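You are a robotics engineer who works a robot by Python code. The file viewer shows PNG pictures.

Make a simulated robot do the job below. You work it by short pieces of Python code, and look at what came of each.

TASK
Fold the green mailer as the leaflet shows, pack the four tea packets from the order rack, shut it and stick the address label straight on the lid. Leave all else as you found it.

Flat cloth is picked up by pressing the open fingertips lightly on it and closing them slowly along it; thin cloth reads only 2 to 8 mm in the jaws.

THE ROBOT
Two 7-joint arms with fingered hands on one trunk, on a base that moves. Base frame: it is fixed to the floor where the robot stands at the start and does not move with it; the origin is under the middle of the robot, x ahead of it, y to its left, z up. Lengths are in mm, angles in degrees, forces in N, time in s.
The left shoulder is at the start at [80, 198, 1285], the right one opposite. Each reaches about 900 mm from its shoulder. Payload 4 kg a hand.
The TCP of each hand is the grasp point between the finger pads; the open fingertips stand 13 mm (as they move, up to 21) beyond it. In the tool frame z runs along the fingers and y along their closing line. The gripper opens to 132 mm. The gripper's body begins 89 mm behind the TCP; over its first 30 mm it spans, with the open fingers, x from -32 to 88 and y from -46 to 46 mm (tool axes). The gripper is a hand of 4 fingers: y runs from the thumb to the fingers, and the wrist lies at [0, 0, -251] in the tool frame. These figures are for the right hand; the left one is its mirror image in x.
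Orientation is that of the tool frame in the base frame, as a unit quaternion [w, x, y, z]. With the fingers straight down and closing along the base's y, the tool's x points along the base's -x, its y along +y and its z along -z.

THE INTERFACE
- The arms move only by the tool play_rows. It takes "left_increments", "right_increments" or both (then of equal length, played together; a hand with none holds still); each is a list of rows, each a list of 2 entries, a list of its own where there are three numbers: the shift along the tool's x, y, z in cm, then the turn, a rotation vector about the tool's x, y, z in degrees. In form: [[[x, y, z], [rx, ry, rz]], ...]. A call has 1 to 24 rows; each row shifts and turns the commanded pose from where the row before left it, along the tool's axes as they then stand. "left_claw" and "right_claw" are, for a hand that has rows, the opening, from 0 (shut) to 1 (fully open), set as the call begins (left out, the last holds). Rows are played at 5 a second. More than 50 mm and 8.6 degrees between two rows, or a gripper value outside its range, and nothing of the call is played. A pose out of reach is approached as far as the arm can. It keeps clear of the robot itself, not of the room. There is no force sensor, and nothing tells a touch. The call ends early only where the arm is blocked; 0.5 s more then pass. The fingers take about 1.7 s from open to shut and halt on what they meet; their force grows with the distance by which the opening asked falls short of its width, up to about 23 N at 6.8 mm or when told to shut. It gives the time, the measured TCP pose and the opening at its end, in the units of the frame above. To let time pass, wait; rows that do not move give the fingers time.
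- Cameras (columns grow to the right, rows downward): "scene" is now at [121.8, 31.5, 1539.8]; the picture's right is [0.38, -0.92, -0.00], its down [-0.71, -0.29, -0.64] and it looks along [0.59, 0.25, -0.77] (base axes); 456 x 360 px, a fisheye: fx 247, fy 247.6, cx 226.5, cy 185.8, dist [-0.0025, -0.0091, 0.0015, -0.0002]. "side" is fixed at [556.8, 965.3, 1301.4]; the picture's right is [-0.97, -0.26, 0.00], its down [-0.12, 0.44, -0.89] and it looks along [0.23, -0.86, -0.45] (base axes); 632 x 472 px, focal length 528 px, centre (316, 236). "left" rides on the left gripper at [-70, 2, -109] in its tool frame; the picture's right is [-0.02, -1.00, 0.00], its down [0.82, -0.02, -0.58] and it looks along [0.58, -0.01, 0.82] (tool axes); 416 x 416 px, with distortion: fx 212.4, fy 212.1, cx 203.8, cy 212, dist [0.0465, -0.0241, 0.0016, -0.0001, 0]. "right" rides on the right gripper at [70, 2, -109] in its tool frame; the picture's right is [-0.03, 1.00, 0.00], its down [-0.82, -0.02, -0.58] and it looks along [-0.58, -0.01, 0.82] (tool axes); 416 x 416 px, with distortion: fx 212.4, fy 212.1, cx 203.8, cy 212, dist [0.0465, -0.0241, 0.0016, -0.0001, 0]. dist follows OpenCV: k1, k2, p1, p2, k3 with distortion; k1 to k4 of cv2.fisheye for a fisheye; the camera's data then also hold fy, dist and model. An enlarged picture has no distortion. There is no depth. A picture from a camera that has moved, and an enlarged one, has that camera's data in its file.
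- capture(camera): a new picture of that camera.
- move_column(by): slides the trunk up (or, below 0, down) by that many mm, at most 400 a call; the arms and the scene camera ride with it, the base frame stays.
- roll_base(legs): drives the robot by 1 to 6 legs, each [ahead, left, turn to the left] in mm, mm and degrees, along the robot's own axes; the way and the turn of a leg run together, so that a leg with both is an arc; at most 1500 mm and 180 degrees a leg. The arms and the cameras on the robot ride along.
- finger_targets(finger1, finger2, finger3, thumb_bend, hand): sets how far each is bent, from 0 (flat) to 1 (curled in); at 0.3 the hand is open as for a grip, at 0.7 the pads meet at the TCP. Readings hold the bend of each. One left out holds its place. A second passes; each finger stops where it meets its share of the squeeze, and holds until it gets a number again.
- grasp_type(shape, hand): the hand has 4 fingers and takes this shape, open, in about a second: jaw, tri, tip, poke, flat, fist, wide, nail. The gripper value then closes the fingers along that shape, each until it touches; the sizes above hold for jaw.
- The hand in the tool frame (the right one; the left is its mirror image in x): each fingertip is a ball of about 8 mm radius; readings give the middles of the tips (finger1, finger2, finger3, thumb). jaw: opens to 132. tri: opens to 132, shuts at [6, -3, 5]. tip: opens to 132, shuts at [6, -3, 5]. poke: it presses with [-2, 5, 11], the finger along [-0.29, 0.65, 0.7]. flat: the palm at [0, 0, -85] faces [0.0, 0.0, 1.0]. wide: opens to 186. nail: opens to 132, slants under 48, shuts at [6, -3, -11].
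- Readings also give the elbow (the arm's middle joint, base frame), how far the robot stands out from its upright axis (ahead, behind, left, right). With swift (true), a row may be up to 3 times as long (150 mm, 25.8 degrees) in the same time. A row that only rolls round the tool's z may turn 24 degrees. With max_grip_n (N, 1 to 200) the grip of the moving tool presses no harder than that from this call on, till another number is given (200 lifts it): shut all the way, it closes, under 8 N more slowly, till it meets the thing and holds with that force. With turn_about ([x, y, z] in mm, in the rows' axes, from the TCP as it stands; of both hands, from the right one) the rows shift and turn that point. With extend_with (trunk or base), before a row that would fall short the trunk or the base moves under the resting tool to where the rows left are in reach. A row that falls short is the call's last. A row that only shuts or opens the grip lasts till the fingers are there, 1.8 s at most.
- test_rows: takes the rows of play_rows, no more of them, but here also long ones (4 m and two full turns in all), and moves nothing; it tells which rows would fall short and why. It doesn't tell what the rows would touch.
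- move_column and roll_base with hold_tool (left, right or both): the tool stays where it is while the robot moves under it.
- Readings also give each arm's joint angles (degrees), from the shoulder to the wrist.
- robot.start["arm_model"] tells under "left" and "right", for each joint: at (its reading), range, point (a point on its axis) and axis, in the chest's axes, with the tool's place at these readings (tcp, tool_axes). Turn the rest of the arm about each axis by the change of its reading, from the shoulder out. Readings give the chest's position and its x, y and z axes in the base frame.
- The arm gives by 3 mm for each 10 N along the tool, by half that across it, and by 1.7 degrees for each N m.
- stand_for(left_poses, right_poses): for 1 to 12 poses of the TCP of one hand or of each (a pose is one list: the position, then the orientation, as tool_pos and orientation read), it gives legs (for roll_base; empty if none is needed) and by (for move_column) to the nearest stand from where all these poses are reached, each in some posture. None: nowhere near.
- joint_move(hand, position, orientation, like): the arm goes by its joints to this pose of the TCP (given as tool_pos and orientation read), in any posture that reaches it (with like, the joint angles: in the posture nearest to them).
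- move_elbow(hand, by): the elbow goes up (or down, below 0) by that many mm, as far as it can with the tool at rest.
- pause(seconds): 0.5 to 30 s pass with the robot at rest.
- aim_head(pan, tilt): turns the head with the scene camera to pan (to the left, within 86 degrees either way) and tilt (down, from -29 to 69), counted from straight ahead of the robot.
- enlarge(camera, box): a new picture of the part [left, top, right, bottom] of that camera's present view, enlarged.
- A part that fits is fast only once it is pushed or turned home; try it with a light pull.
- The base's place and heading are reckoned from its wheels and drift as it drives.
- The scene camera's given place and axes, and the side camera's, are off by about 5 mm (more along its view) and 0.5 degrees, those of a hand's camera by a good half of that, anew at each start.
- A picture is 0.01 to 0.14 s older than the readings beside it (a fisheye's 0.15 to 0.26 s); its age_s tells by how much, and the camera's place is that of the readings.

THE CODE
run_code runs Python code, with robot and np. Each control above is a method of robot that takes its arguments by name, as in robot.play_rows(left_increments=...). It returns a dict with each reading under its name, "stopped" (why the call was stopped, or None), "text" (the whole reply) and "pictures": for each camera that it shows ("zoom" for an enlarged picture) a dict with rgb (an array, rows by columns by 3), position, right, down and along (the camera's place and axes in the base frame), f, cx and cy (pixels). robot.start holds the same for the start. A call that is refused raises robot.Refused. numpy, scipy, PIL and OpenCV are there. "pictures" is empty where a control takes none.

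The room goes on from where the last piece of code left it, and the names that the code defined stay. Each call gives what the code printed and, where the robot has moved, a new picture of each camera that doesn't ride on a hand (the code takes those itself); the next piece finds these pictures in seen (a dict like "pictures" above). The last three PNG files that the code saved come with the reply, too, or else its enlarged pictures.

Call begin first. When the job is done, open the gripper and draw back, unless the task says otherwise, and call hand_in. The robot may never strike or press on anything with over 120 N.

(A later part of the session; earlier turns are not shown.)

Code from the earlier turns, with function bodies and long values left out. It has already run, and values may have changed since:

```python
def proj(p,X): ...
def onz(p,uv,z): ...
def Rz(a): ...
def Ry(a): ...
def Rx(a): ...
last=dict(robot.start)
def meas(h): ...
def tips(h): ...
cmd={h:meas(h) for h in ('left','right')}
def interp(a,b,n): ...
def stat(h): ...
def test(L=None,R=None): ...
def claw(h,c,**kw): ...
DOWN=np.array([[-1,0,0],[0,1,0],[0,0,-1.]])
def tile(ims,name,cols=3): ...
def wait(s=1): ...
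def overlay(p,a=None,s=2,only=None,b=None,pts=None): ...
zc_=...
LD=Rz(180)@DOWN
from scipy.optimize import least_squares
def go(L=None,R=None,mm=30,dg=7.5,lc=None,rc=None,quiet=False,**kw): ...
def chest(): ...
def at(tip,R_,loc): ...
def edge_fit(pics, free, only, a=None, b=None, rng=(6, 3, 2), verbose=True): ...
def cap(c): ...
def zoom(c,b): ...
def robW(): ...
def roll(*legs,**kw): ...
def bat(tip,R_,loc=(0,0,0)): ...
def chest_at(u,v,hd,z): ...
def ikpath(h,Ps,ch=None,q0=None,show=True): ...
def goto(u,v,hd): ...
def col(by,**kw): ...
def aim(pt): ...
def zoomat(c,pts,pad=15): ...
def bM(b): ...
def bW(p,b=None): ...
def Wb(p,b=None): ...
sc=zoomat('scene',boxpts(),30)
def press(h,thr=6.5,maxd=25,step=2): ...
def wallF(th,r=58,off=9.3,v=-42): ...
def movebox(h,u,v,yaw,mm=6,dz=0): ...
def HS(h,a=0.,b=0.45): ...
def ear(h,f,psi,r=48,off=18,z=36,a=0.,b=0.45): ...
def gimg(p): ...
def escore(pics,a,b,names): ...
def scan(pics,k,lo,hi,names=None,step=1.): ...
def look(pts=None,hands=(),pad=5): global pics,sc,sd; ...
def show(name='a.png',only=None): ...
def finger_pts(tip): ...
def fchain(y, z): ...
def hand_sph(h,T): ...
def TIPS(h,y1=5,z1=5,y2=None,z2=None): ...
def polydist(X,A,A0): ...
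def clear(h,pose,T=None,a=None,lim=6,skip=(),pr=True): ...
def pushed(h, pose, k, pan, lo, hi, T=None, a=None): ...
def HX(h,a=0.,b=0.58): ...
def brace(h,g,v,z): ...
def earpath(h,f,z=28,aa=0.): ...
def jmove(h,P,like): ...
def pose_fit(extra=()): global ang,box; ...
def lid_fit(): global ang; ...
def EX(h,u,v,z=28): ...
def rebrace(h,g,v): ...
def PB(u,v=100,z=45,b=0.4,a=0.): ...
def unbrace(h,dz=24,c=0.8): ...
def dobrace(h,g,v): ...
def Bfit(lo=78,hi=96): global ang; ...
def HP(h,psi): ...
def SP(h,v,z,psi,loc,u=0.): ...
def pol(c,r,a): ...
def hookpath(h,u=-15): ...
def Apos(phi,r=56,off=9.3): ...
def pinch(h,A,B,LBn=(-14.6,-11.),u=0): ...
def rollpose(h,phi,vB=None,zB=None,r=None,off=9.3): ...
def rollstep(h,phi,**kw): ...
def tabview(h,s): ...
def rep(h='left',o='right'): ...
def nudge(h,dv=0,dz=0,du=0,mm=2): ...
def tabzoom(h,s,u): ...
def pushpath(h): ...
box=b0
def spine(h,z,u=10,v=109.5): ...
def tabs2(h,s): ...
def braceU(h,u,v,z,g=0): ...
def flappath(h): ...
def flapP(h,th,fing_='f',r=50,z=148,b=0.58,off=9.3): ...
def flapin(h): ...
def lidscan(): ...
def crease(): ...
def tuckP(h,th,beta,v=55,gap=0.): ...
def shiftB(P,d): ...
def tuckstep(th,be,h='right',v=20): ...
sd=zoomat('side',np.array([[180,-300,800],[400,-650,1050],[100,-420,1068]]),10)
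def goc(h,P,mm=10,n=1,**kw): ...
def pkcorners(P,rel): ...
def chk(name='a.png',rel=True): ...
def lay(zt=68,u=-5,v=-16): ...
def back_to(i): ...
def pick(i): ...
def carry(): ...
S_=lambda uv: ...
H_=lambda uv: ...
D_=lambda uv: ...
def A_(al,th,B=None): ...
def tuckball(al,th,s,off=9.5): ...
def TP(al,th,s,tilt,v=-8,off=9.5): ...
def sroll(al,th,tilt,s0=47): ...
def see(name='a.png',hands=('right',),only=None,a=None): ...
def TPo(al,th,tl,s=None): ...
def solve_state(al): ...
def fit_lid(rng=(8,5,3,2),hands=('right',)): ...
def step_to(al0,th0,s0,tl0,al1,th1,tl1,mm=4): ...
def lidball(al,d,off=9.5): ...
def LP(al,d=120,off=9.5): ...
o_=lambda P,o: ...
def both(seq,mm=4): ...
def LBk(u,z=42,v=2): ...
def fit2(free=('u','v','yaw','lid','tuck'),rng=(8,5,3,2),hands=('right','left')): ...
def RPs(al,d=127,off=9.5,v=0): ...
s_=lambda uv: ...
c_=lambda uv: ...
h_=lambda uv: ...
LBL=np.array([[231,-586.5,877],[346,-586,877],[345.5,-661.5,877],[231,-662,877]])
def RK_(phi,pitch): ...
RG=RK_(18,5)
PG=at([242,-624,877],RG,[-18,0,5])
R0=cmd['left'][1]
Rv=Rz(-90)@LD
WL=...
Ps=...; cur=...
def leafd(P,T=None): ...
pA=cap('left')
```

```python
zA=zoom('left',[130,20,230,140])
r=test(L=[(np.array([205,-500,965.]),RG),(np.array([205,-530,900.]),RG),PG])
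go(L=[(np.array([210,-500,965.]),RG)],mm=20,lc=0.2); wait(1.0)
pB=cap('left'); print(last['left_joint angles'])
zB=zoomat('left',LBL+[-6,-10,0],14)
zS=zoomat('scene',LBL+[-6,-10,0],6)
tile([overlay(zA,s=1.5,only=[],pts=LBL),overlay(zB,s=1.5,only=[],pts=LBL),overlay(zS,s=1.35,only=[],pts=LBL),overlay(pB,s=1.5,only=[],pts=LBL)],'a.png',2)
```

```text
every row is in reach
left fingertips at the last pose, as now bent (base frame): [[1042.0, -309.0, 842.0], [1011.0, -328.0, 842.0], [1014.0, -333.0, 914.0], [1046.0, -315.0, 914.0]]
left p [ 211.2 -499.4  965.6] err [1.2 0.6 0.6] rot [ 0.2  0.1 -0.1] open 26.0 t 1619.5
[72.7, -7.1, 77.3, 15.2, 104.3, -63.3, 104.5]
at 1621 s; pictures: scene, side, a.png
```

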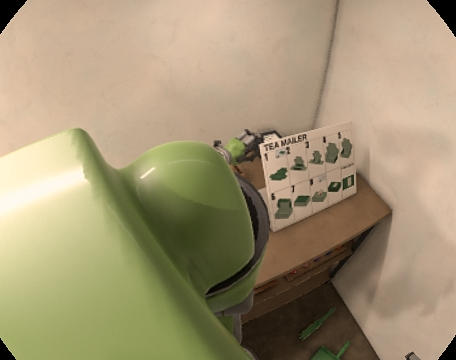

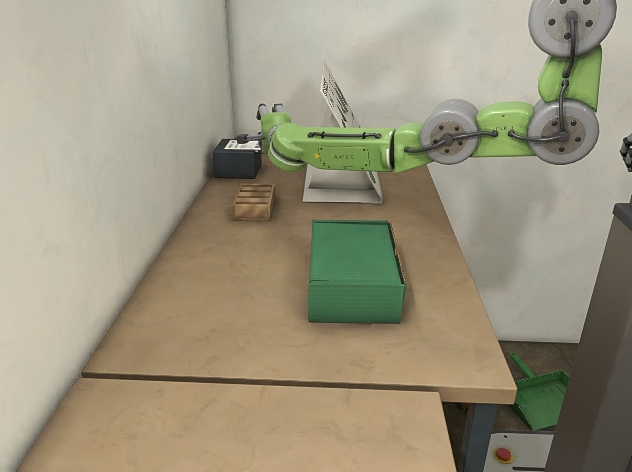

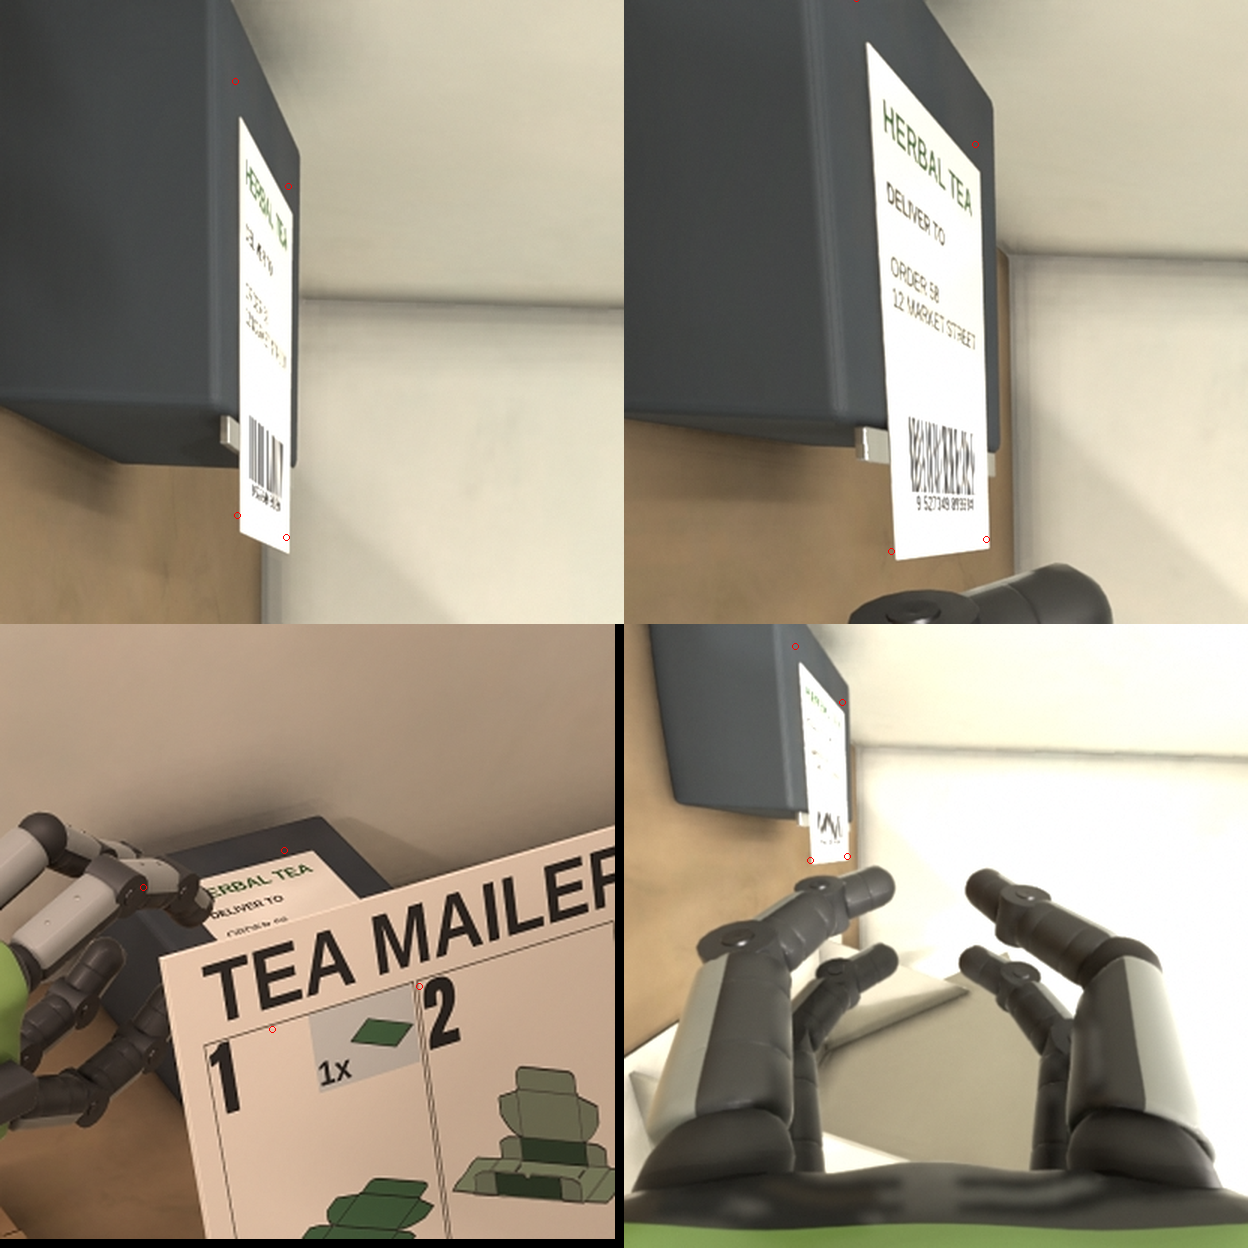

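```python
def lab(x,L=115.,Wd=76.): return np.array([x[0],x[1],x[2]])+np.array([[-L/2,Wd/2,0],[L/2,Wd/2,0],[L/2,-Wd/2,0],[-L/2,-Wd/2,0]])@Rz(x[3]).T
oA=(np.array([(240,532),(240,117),(293,214),(289,553)])+0.5)/1.5-0.5
oB=(np.array([(896,559),(867,42),(980,170),(988,548)])-[624,0]+0.5)/1.5-0.5
f=lambda x:np.r_[(proj(zA,lab(x,x[4],x[5]))-oA).ravel(),(proj(zB,lab(x,x[4],x[5]))-oB).ravel()]
s=least_squares(f,[285,-635,877,0,115,76]); print(s.x,np.abs(s.fun).max())
s=least_squares(lambda x:f(np.r_[x,115,76]),[285,-635,877,0]); print(s.x,np.abs(s.fun).max()); xl=s.x; LBL=lab(xl); print(LBL)
for uv in ((856,427),(859,459),(868,461)): print(onz(zB,(np.array(uv)-[624,0]+0.5)/1.5-0.5,xl[2]-1.5))
RG=Rz(xl[3])@RK_(18,4)
pin=np.array([xl[0],xl[1],xl[2]])+Rz(xl[3])@[-57.5+11.5,0,0]
PG=at(pin,RG,[-18,0,5]); print(pin)
Ppre=(PG[0]-RG[:,2]*62+[0,0,-4],RG)
go(L=[(Ppre[0]+[0,0,35],RG)],mm=15,quiet=True); goc('left',Ppre,mm=8); wait(0.6)
pC=cap('left'); zC=zoom('left',[110,40,310,240])
tile([overlay(zC,s=1.5,only=[],pts=np.vstack([LBL,pin])),overlay(zoomat('side',np.array([[100,-400,800],[380,-700,950]]),10),s=1.3,only=[])],'a.png',2); print(last['left_joint angles'],tips('left'))
```

```text
[ 283.8 -629.2  876.5   -0.4  112.7   75.7] 2.9660251540839795
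[ 284.6 -633.9  874.9   -0.6] 3.1861518693029467
[[ 227.5 -595.3  874.9]
 [ 342.5 -596.5  874.9]
 [ 341.7 -672.5  874.9]
 [ 226.7 -671.3  874.9]]
[ 260.  -579.2  873.4]
[ 252.9 -579.6  873.4]
[ 252.6 -584.3  873.4]
[ 238.6 -633.4  874.9]
left at [ 201.8 -575.5  874.3] resid [ 0.3 -0.5 -1.3]
[63.8, 10.4, 47.2, 16.1, 115.2, -54.7, 84.8] [[ 220.5 -573.5  853.3]
 [ 186.9 -584.1  852.7]
 [ 186.1 -587.   894.6]
 [ 221.7 -576.   895.2]]
at 1625 s; pictures: scene, side, a.png
```

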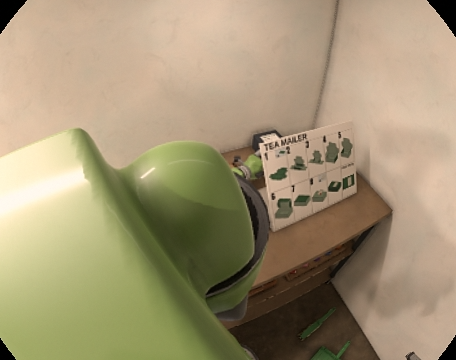

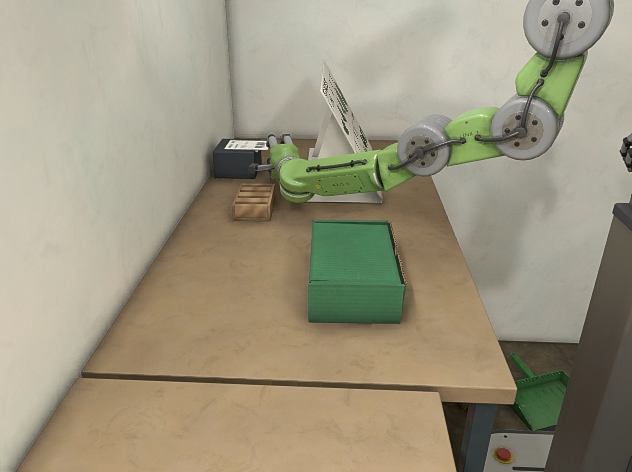

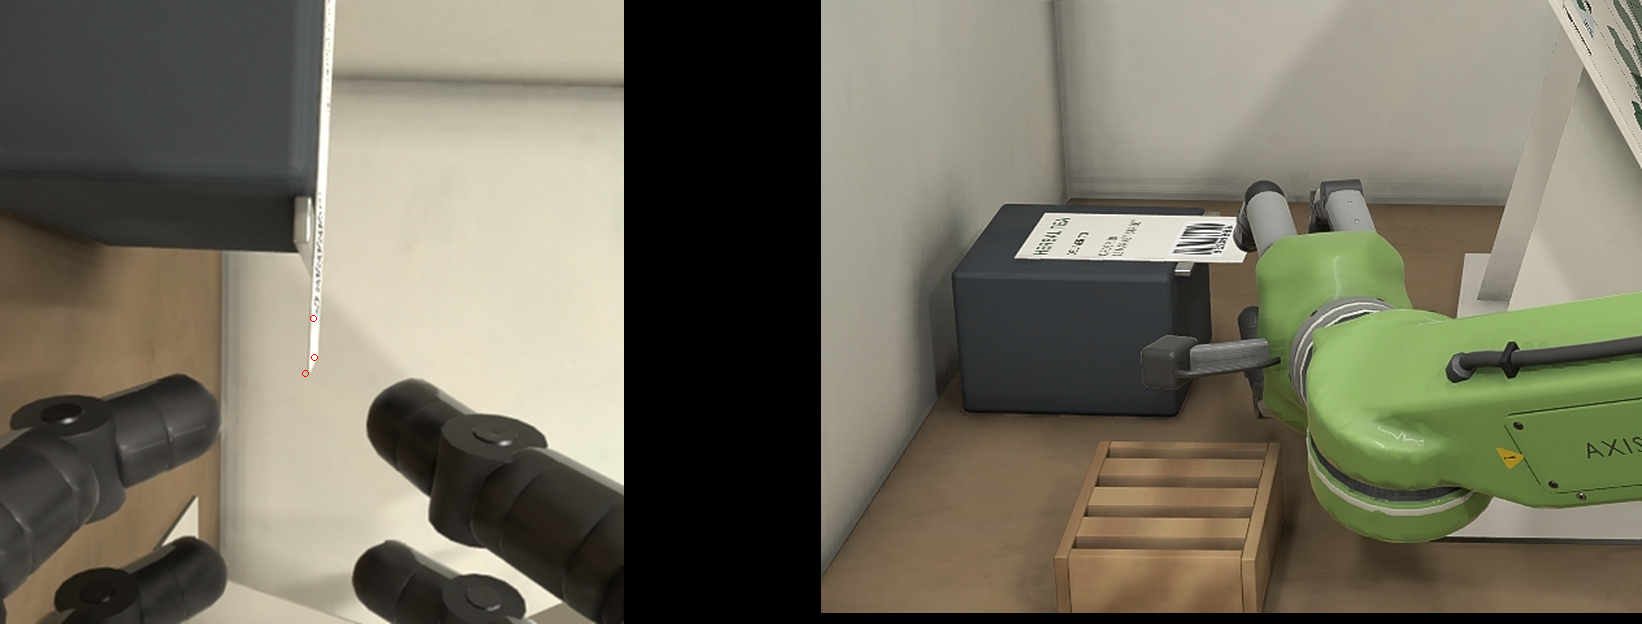

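```python
pin[2]=875.3; PG=at(pin,RG,[-18,0,5])
go(L=[(cmd['left'][0]+RG[:,2]*35+[0,0,4],RG)],mm=7,quiet=True)
goc('left',PG,mm=5); wait(0.6)
zC=zoom('left',[110,40,310,240]); tp=tips('left'); print(tp, last['left_joint angles'])
tile([overlay(zC,s=1.5,only=[],pts=np.vstack([LBL,pin])),overlay(zoomat('side',np.array([[100,-400,800],[380,-700,950]]),10),s=1.3,only=[])],'a.png',2)
```

```text
left at [ 221.4 -633.   875.9] resid [1.4 1.1 0.3]
[[ 239.9 -630.9  854.9]
 [ 206.3 -641.5  854.3]
 [ 205.5 -644.4  896.2]
 [ 241.1 -633.4  896.8]] [59.1, 27.2, 29.7, 15.7, 117.1, -49.7, 80.5]
at 1630 s; pictures: scene, side, a.png
```

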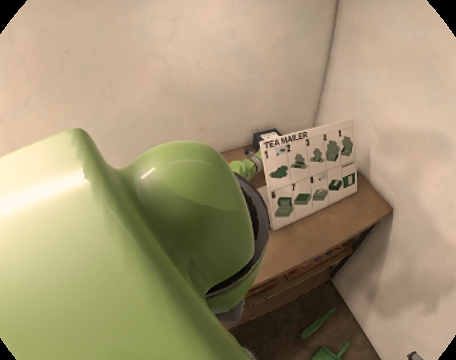

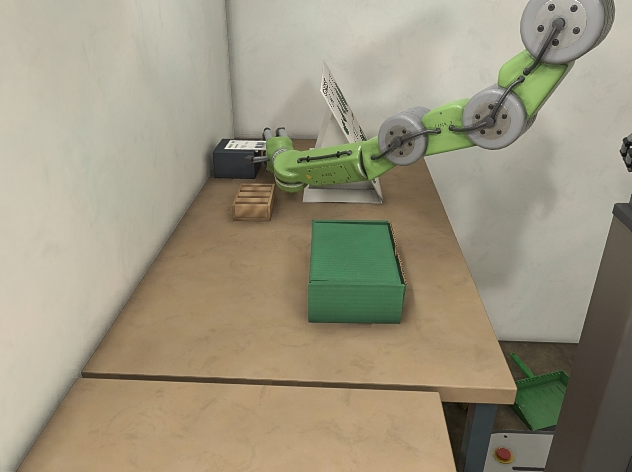

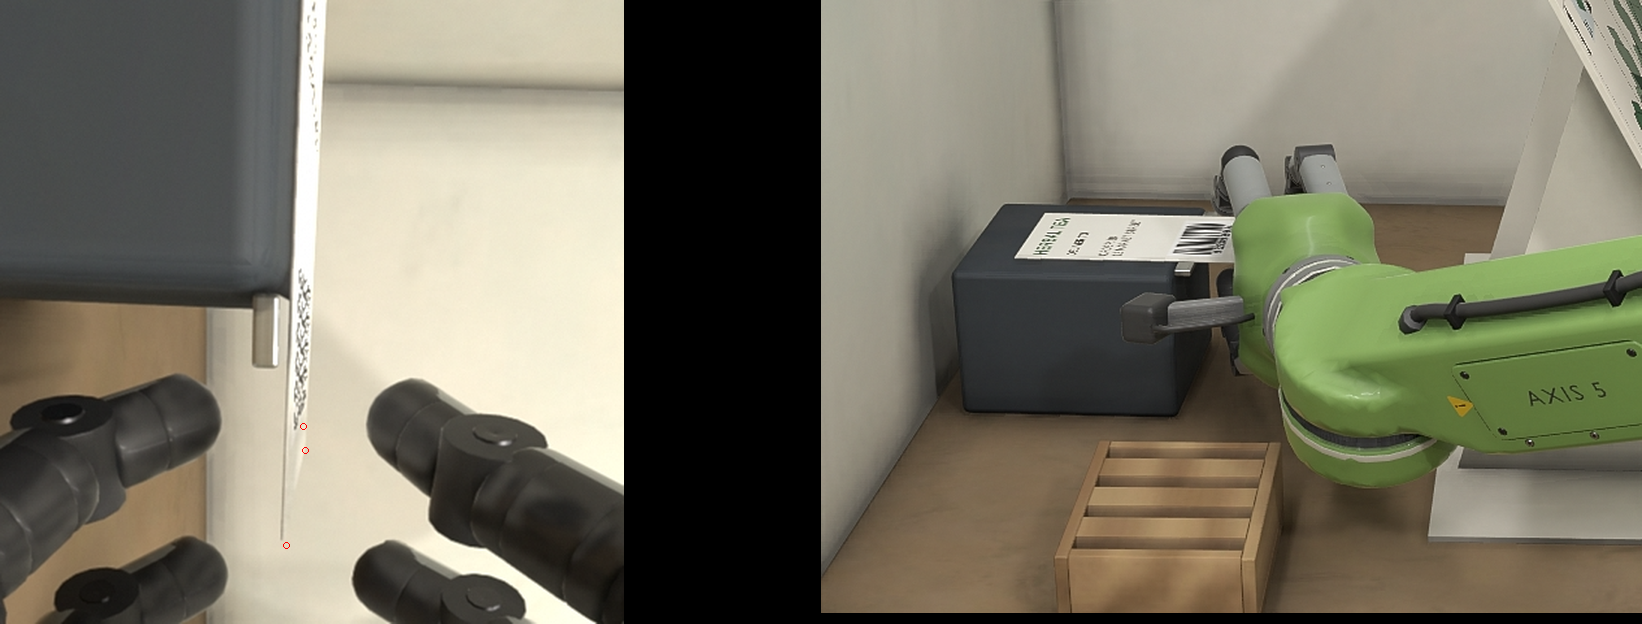

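```python
claw('left',0.07,max_grip_n=15); claw('left',0.0,max_grip_n=15); wait(1.5)
def lv(name='a.png',reg=np.array([[100,-400,800],[380,-700,980]])):
    global pC,sS
    pC=cap('left'); sS=zoomat('side',reg,10)
    tile([overlay(pC,s=1.8,only=[]),overlay(sS,s=1.5,only=[])],name,2)
lv(); print(last['left_fingertips'],last['left_opening']); stat('left')
```

```text
[[-17.7, 5.2, 5.5], [17.3, 5.0, 3.2], [18.1, -6.7, 4.2], [-19.1, -5.5, 5.1]] 0.0
left p [ 220.7 -633.1  875.3] err [0.9 0.4 1.2] rot [-0.1 -0.2 -0.3] open 0.0 t 1633.9
at 1634 s; pictures: scene, side, a.png
```

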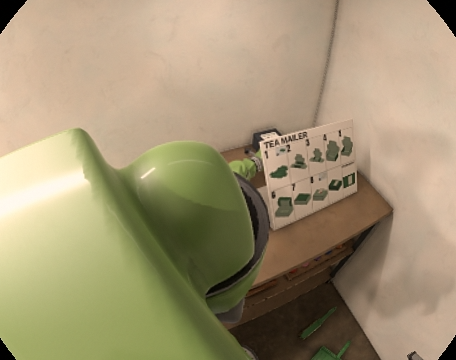

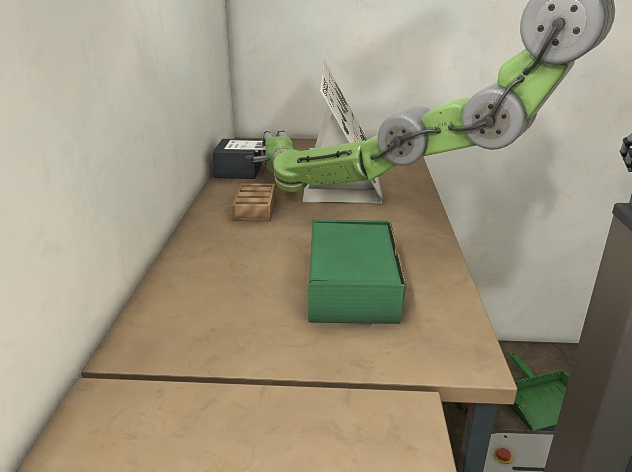

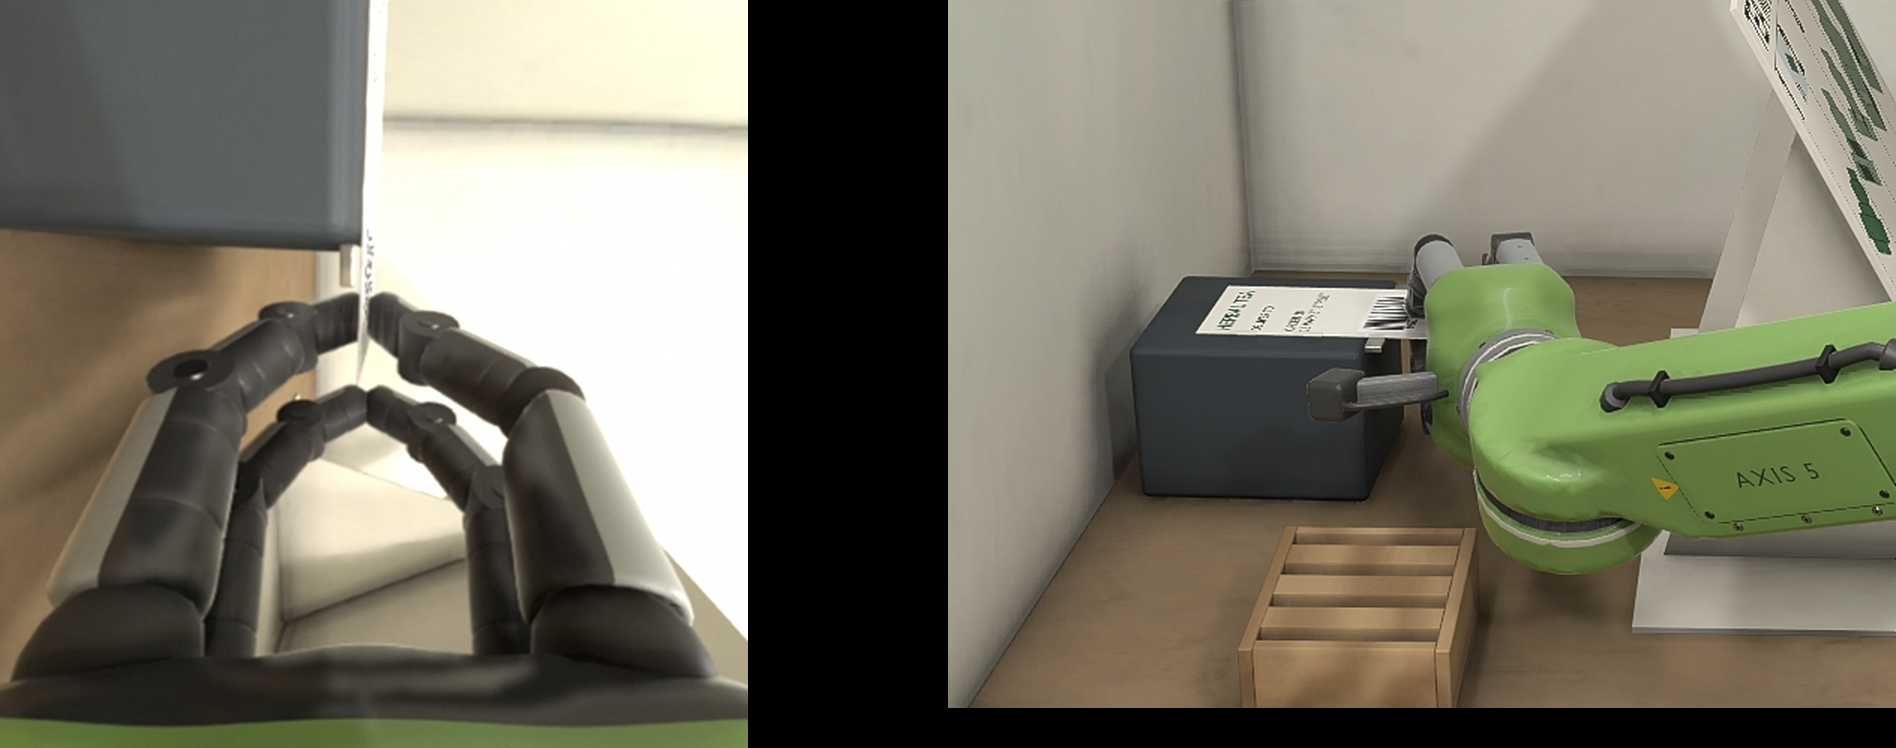

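```python
go(L=[(cmd['left'][0]+[-9,0,4],None)],mm=2); wait(0.6); lv(); print(last['left_fingertips'])
```

```text
left p [ 211.3 -631.8  880.3] err [0.6 1.7 2.2] rot [-0.1 -0.2 -0.2] open 0.0 t 1635.4
[[-17.5, 5.8, 4.7], [17.3, 5.0, 3.2], [18.1, -6.7, 4.2], [-19.1, -5.5, 5.1]]
at 1636 s; pictures: scene, side, a.png
```

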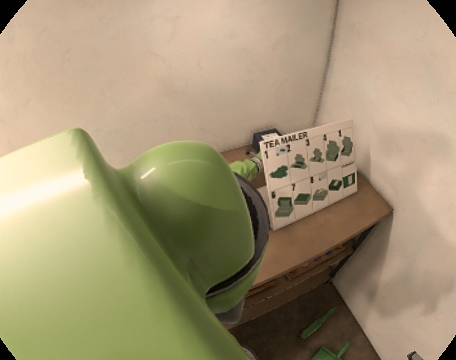

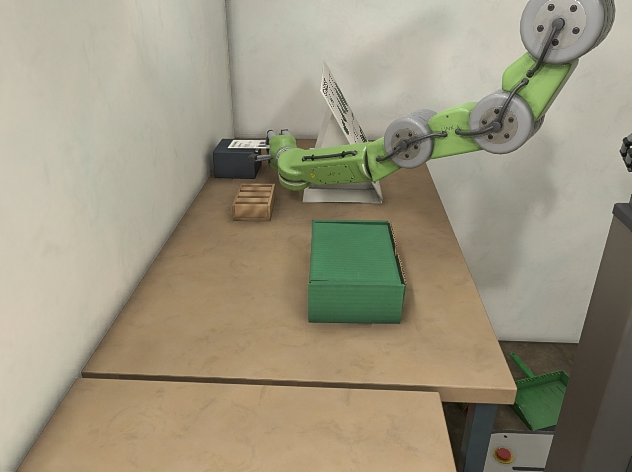

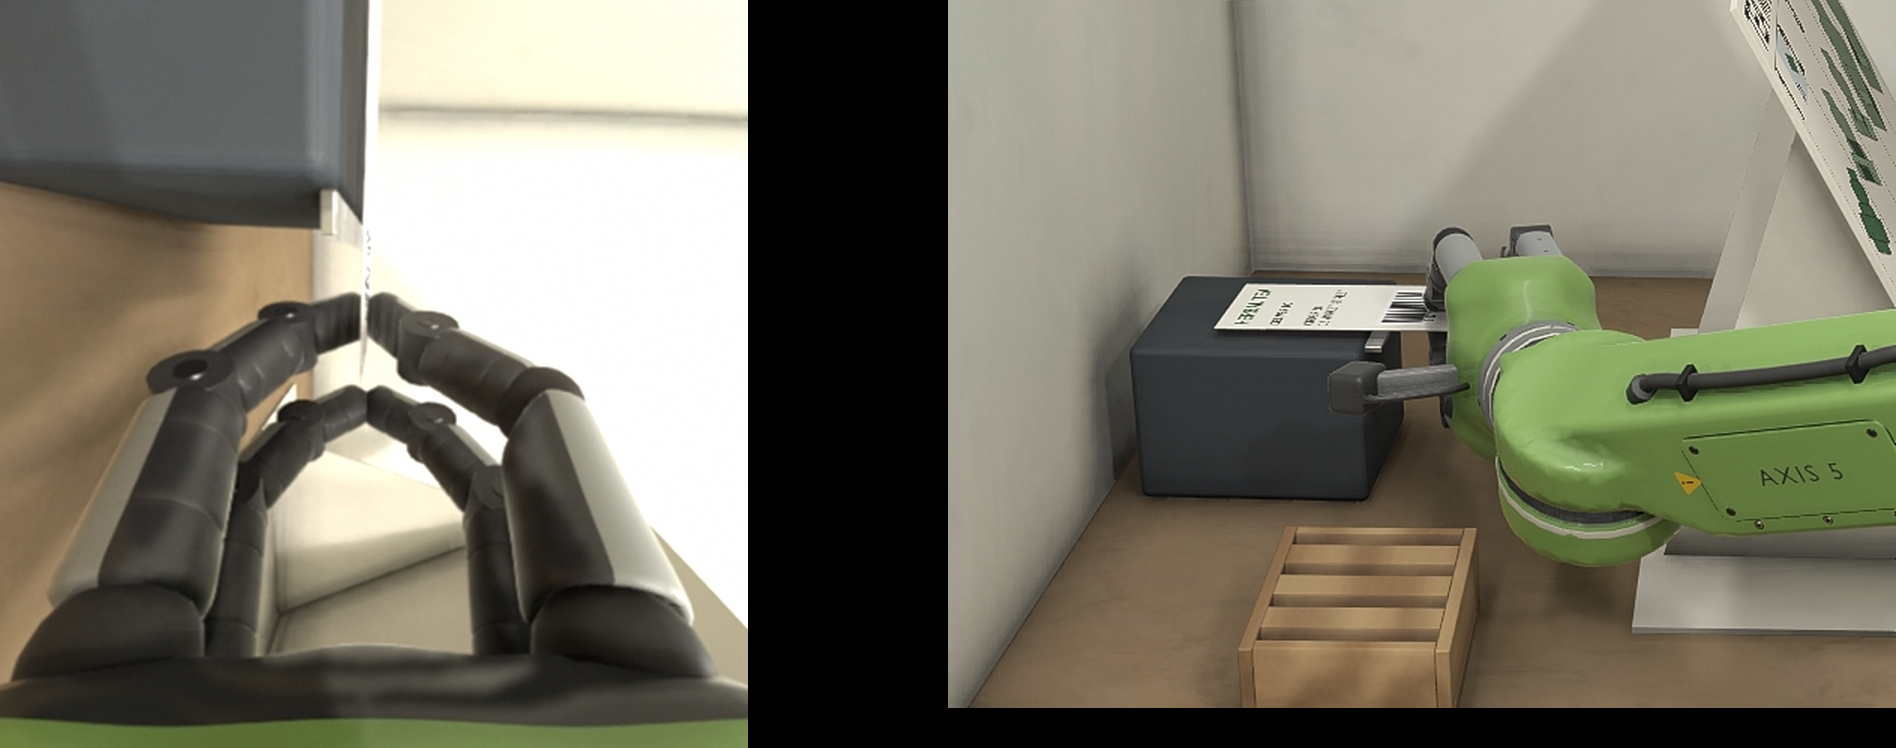

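```python
go(L=[(cmd['left'][0]+[0,3,30],None)],mm=6,quiet=True)
go(L=[(np.array([205,-560,945.]),None),(np.array([190,-420,960.]),None),(np.array([160,-300,955.]),None)],mm=16); wait(0.6)
print(last['left_joint angles'])
lv(reg=np.array([[0,-100,850],[330,-400,1030]]))
```

```text
left p [ 160.5 -299.5  953.6] err [ 0.5  0.5 -1.4] rot [-0.2  0.  -0.2] open 0.0 t 1643.5
[99.9, -26.1, 80.9, 31.3, 116.9, -98.3, 116.1]
at 1644 s; pictures: scene, side, a.png
```

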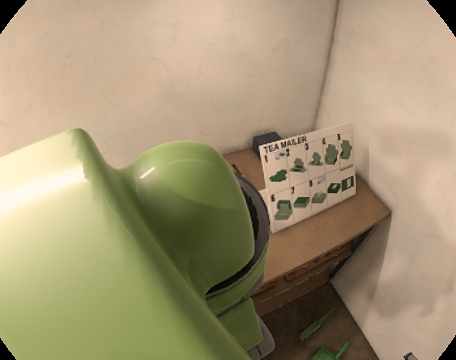

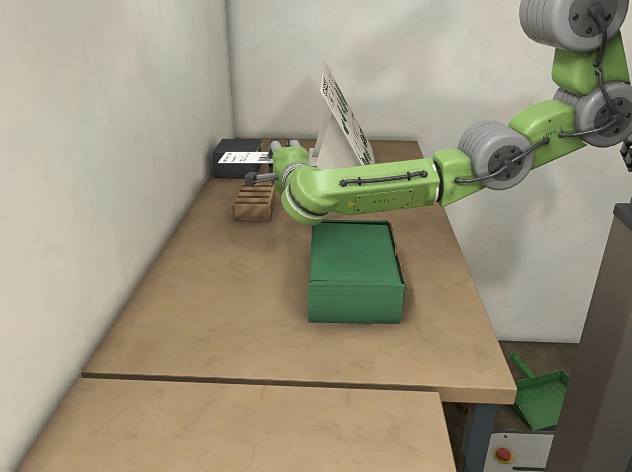

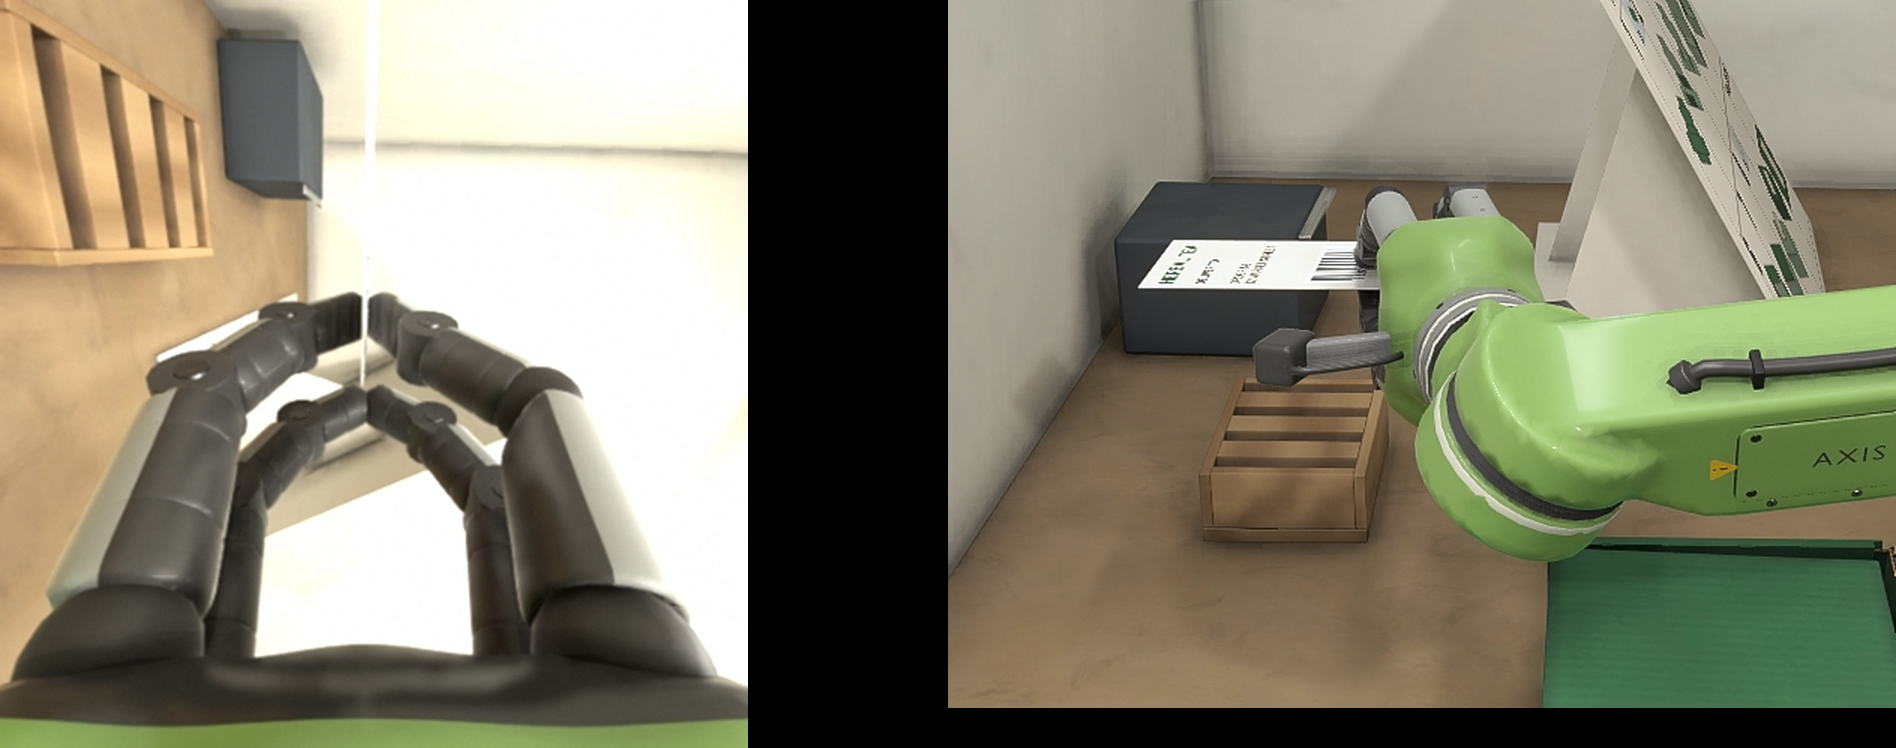

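```python
for y in (5,15,30,45,60,74,90): print(y,np.round(fchain(y,5)).tolist())
col(75)
goto(-622,-20,robW()[1])
roll([0,0,30]); print(meas('left')[0],meas('right')[0],last['left_joint angles'])
(x,y),h=robW()
for hd in (-45,-30,-15,0): ikpath('left',[cmd['left']],chest_at(x,y,hd,chest()[0][2]))
```

```text
5 [[32.0, -91.0], [40.0, -38.0], [24.0, -7.0], [5.0, 5.0]]
15 [[32.0, -91.0], [47.0, -40.0], [33.0, -7.0], [15.0, 5.0]]
30 [[32.0, -91.0], [56.0, -43.0], [47.0, -9.0], [30.0, 5.0]]
45 [[32.0, -91.0], [62.0, -47.0], [59.0, -12.0], [45.0, 5.0]]
60 [[32.0, -91.0], [66.0, -50.0], [69.0, -15.0], [60.0, 5.0]]
74 [[32.0, -91.0], [67.0, -51.0], [77.0, -17.0], [74.0, 5.0]]
90 [[32.0, -91.0], [60.0, -45.0], [78.0, -15.0], [90.0, 5.0]]
chest [-488.   -39.  1322.9]
robot (array([-621.4,  -22.1]), np.float64(-90.68469967602874))
robot (array([-622.4,  -20.5]), np.float64(-60.584699676028755))
[  79.4   85.3 1030.1] [-551.4 -524.1  964.8] [100.0, -27.3, 83.6, 29.7, 117.0, -98.4, 115.9]
[ 77. -30.  84.  31. 112. -88. 112.] e 0.1 J3 [-496.   17. 1177.] J4 [-362.   98. 1108.] J6 [-105.  255. 1047.]
[ 53. -29.  83.  31. 109. -77. 108.] e 0.0 J3 [-528.   77. 1176.] J4 [-382.  138. 1108.] J6 [-105.  255. 1047.]
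[ 31. -22.  79.  27. 107. -68. 105.] e 0.0 J3 [-551.  132. 1166.] J4 [-395.  175. 1109.] J6 [-105.  255. 1047.]
[ 10.  -8.  69.  23. 106. -62. 103.] e 0.0 J3 [-563.  172. 1157.] J4 [-401.  201. 1109.] J6 [-105.  255. 1047.]
at 1651 s; pictures: scene, side
```

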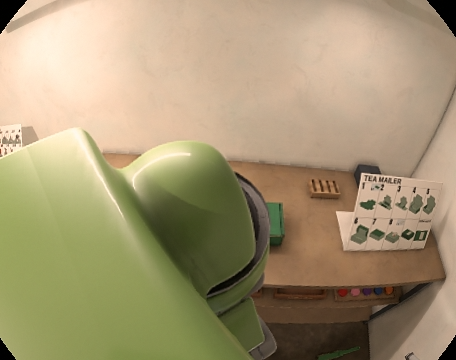

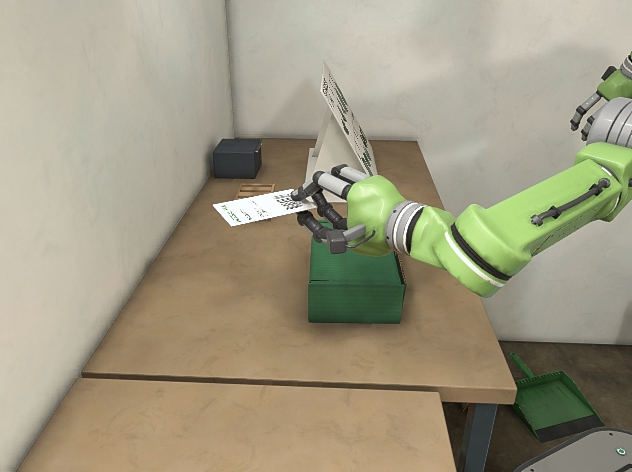

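```python
roll([0,0,60.6],hold_tool='left')
(x,y),h=robW(); d=Rz(h).T@np.array([-545-x,-10-y,0]); roll([d[0],d[1],0],hold_tool='left')
print(meas('left')[0],meas('right')[0],last['left_joint angles'],last['right_joint angles'],chest()[0])
aim([10,-40,870]); wait(0.5)
REG=np.array([[u,v,z] for u in (-100,110) for v in (-130,130) for z in (0,90)])
look(REG)
a_,b_=edge_fit([sc],['u','v','yaw'],['F','SL','SR','B'],rng=(15,10,6,3,2)); 
a2,b2=edge_fit([sd],['u','v','yaw'],['F','SL','SR','B'],rng=(6,3,2))
tile([overlay(sc,b=b_,s=1.5,only=['F','SL','SR','B','lid']),overlay(sd,b=b2,s=1.5,only=['F','SL','SR','B','lid'])],'a.png',2)
```

```text
robot (array([-625.5,  -24.5]), np.float64(1.0153003239712497))
robot (array([-546.4,   -8. ]), np.float64(1.1153003239712493))
[  77.4   95.8 1031.5] [ -67.2 -186.7  966.3] [10.5, -35.9, 82.1, 41.7, 104.0, -62.1, 106.4] [-2.5, -61.1, 93.9, 77.9, 30.5, -102.4, -55.6] [-527.    -9.4 1327.9]
{'u': 12.7, 'v': -54.8, 'yaw': 2.9} n [168] med 0.61
{'u': 12.5, 'v': -55.4, 'yaw': 2.2} n [120] med 0.39
at 1667 s; pictures: scene, side, a.png
```

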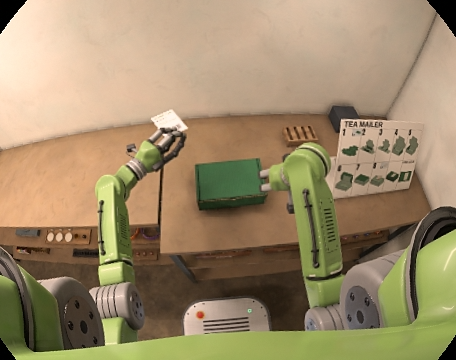

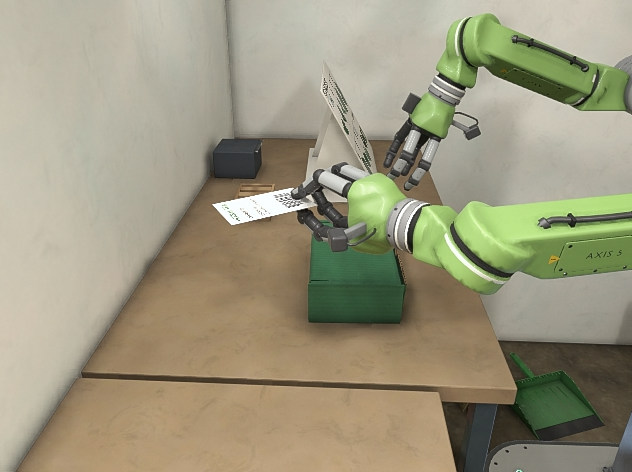

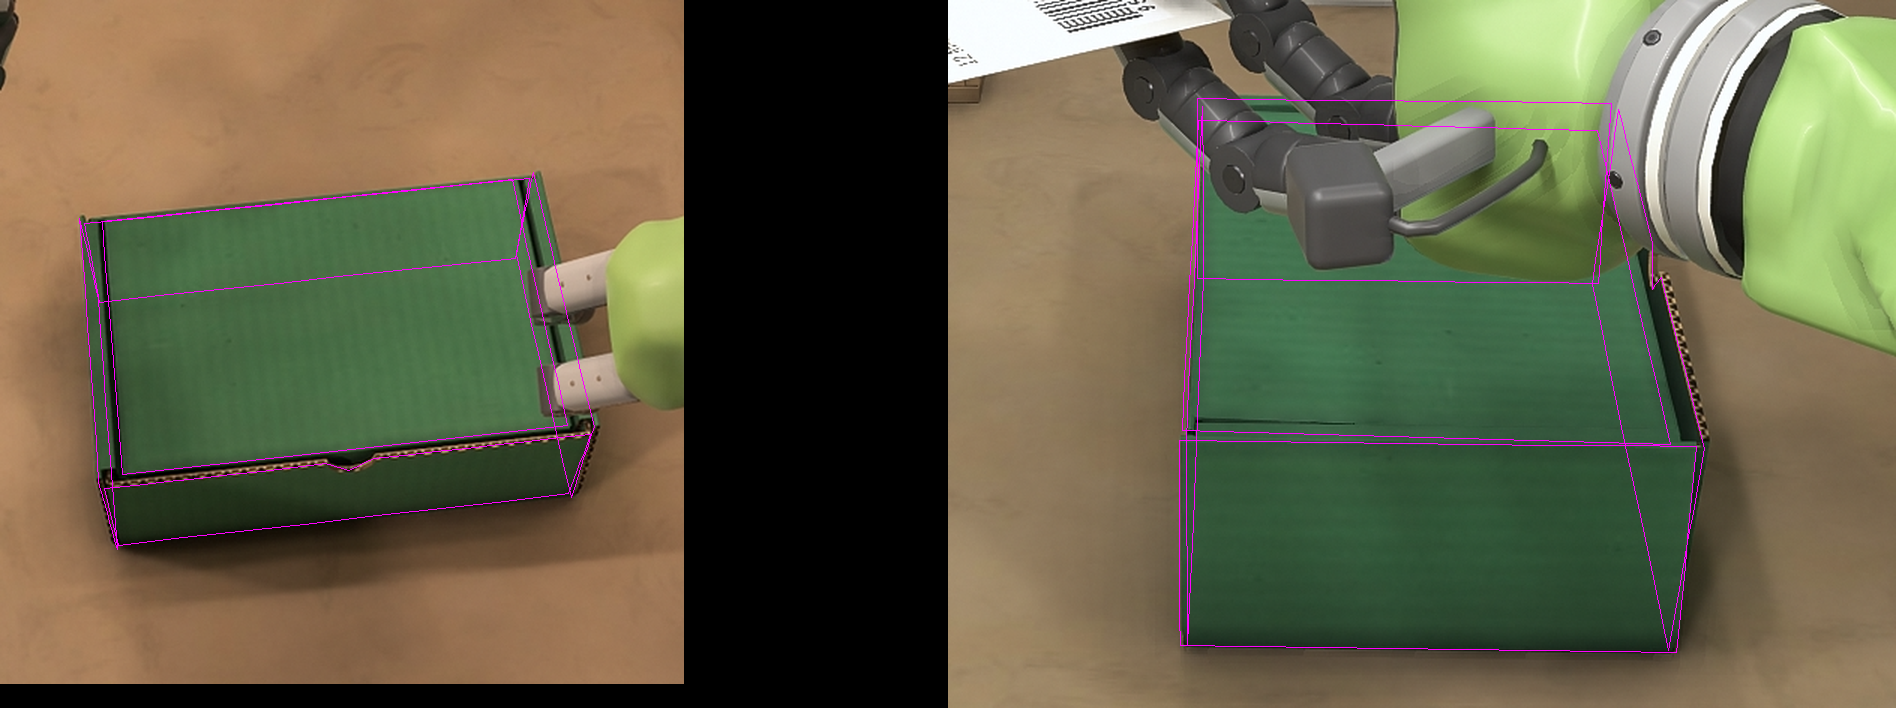

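```python
box.update(u=12.7,v=-54.8,yaw=2.9)
LP_=dict(phi=18.,a=12.4,b=-1.0)
def lrel(q=None):
    q=q or LP_; f=np.radians(q['phi']); e=np.array([-np.cos(f),0,np.sin(f)]); w=np.array([np.sin(f),0,np.cos(f)]); c=np.array([-18,0,5.])+e*(57.5-q['a'])-w*q['b']
    return np.array([c-57.5*e-38*w,c+57.5*e-38*w,c+57.5*e+38*w,c-57.5*e+38*w])
ZL=70.5  # lid top at the back, box frame
def LPose(tau,dz=0,du=0,dv=0,dyaw=0):
    R_=Rz(dyaw)@Ry(tau)@RK_(LP_['phi'],0); far=lrel()[1:3].mean(0)
    return bat([58.5+du,-18+dv,ZL+dz],R_,far)
for tau in (24,27,30,33):
    P=LPose(tau); print(tau,np.round(Wb(P[0]+lrel()@P[1].T)).tolist(),end=' '); clear('left',P,TIPS('left',5.5),lim=14)
ikpath('left',[LPose(30,60),LPose(30,30),LPose(30)])
r=test(L=[LPose(20,90,0,40),LPose(30,30),LPose(30)])
```

```text
24 [[-47.0, 20.0, 117.0], [58.0, 20.0, 70.0], [58.0, -56.0, 70.0], [-47.0, -56.0, 117.0]]   F 6.3 f1prox [-78.  28.  70.] [-0.7  0.  -0.7]; lid 2.6 f1prox [-64.  24.  67.] [ 0. -0. -1.]; tuck 3.3 f1prox [-68.  24.  67.] [-0.3 -0.  -1. ]
27 [[-44.0, 20.0, 123.0], [59.0, 20.0, 70.0], [58.0, -56.0, 70.0], [-44.0, -56.0, 123.0]]   F 11.4 f1prox [-78.  24.  70.] [-0.6  0.  -0.8]; lid 9.0 f1prox [-63.  24.  67.] [ 0. -0. -1.]; tuck 9.6 f1prox [-68.  24.  67.] [-0.2 -0.  -1. ]
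30 [[-41.0, 20.0, 128.0], [59.0, 20.0, 70.0], [59.0, -56.0, 70.0], [-41.0, -56.0, 128.0]]   
33 [[-38.0, 20.0, 133.0], [59.0, 20.0, 70.0], [59.0, -56.0, 70.0], [-38.0, -56.0, 133.0]]   
[ -6. -35.  86.  31. 106. -78. 136.] e 0.0 J3 [-561.  196. 1189.] J4 [-408.  184. 1112.] J6 [-112.  160. 1032.]
[ -6. -31.  81.  28. 108. -77. 131.] e 0.0 J3 [-553.  196. 1183.] J4 [-402.  183. 1102.] J6 [-112.  160. 1002.]
[ -6. -27.  75.  26. 109. -77. 127.] e 0.0 J3 [-543.  195. 1178.] J4 [-394.  183. 1092.] J6 [-112.  160.  973.]
every row is in reach
left fingertips at the last pose, as now bent (base frame): [[663.0, 167.0, 921.0], [638.0, 148.0, 938.0], [643.0, 150.0, 947.0], [669.0, 168.0, 929.0]]
at 1667 s; pictures: scene, side
```

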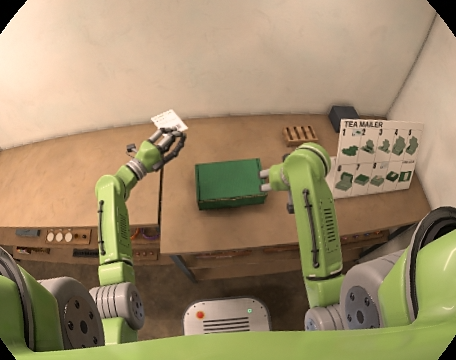

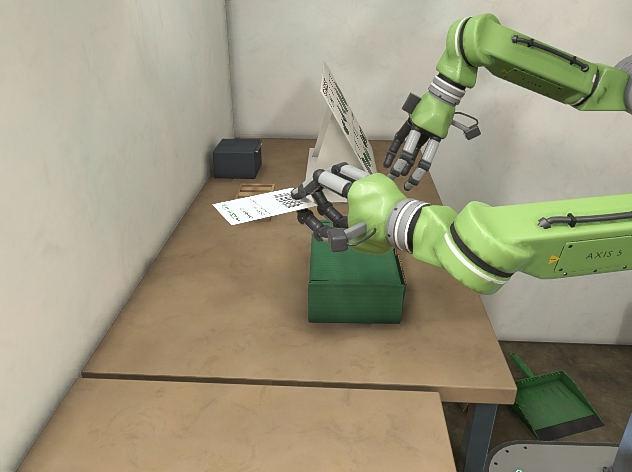

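```python
RV=(np.array([75,-215,985.]),Rx(32)@DOWN)
r=test(R=[RV]); go(R=[RV],mm=25,rc=0.6)
go(L=[LPose(15,110,0,60),LPose(28,45)],mm=16,dg=4,quiet=True); goc('left',LPose(28,22),mm=6); wait(0.8)
def labpts(): p,R_=meas('left'); return p+lrel()@R_.T
def lsee(pts=None,name='a.png',pad=8):
    global zs_,zc_,zr_,pr_
    pts=labpts() if pts is None else pts; reg=bW(np.array([[u,v,z] for u in (-80,80) for v in (-70,40) for z in (70,140)]))
    zs_=zoomat('side',reg,2); zc_=zoomat('scene',reg,2); pr_=cap('right'); zr_=zoomat('right',pts,25)
    tile([overlay(p,s=1.5,only=['lid'],pts=pts) for p in (zs_,zc_,zr_,pr_)],name,2)
lsee()
```

```text
every row is in reach
right fingertips at the last pose, as now bent (base frame): [[764.0, 76.0, 1000.0], [799.0, 84.0, 1000.0], [812.0, 26.0, 963.0], [777.0, 19.0, 962.0]]
right p [  76.  -214.6  985.2] err [1.  0.4 0.2] rot [ 0.2 -0.1 -0.1] open 78.8 t 1669.4
STOPPED: stopped in row 4 (left hand): the arm was blocked (arm near the robot's body); the commanded pose is now the measured one
NOTE ["stopped in row 4 (left hand): the arm was blocked (arm near the robot's body); the commanded pose is now the measured one"]
left p [  50.1   70.2 1029.4] err [ 85.  145.2  54.5] rot [  9.  -22.4  20.5] open 0.0 t 1670.7
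Traceback (most recent call last):
  File "code231", line 3, in <module>
    go(L=[LPose(15,110,0,60),LPose(28,45)],mm=16,dg=4,quiet=True); goc('left',LPose(28,22),mm=6); wait(0.8)
    ~~^^^^^^^^^^^^^^^^^^^^^^^^^^^^^^^^^^^^^^^^^^^^^^^^^^^^^^^^^^^
  File "code17", line 25, in go
    raise RuntimeError('move ended early')
RuntimeError: move ended early
at 1671 s; pictures: scene, side
```

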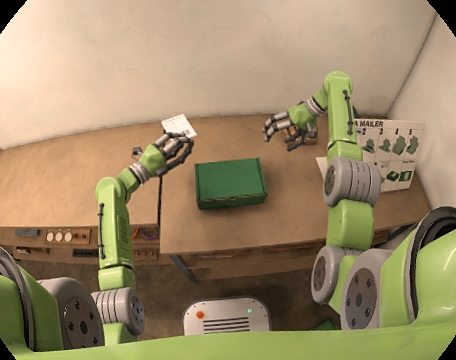

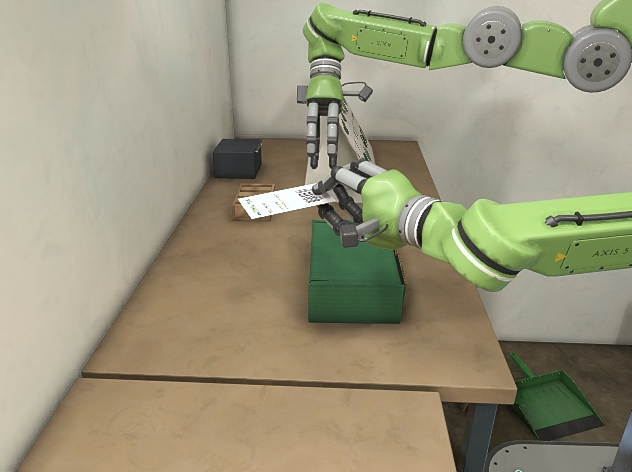

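```python
print(last['left_joint angles'])
roll([-50,0,0],hold_tool='both'); print(last['left_joint angles'],last['right_joint angles'],meas('left')[0],meas('right')[0])
aim([10,-40,870]); wait(0.5); look(REG)
a_,b_=edge_fit([sc],['u','v','yaw'],['F','SL','SR','B'],rng=(10,6,3,2)); box.update(b_)
W=[LPose(20,70,10,30),LPose(28,45),LPose(28,22)]
ikpath('left',W); r=test(L=W)
```

```text
[9.9, -39.7, 84.8, 42.8, 105.4, -68.6, 111.3]
robot (array([-596.5,   -9.7]), np.float64(0.715300323971249))
[8.6, -25.0, 78.7, 34.6, 104.6, -67.0, 111.3] [15.1, 40.6, 44.7, 9.0, 75.8, -125.1, -56.1] [  51.5   69.6 1030.2] [  76.8 -215.1  985.4]
{'u': 13.7, 'v': -54.7, 'yaw': 3.0} n [174] med 0.84
[ -1. -20.  75.  26. 111. -82. 125.] e 0.0 J3 [-571.  189. 1164.] J4 [-413.  189. 1097.] J6 [-118.  190. 1011.]
[ -5. -19.  75.  23. 107. -78. 131.] e 0.0 J3 [-568.  193. 1163.] J4 [-408.  182. 1101.] J6 [-115.  160. 1011.]
[ -5. -16.  71.  22. 109. -77. 128.] e 0.0 J3 [-561.  193. 1161.] J4 [-403.  181. 1094.] J6 [-115.  160.  988.]
every row is in reach
left fingertips at the last pose, as now bent (base frame): [[662.0, 169.0, 939.0], [636.0, 150.0, 955.0], [641.0, 151.0, 964.0], [668.0, 170.0, 947.0]]
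at 1675 s; pictures: scene, side, 2338_zoom.png, 2340_zoom.png
```

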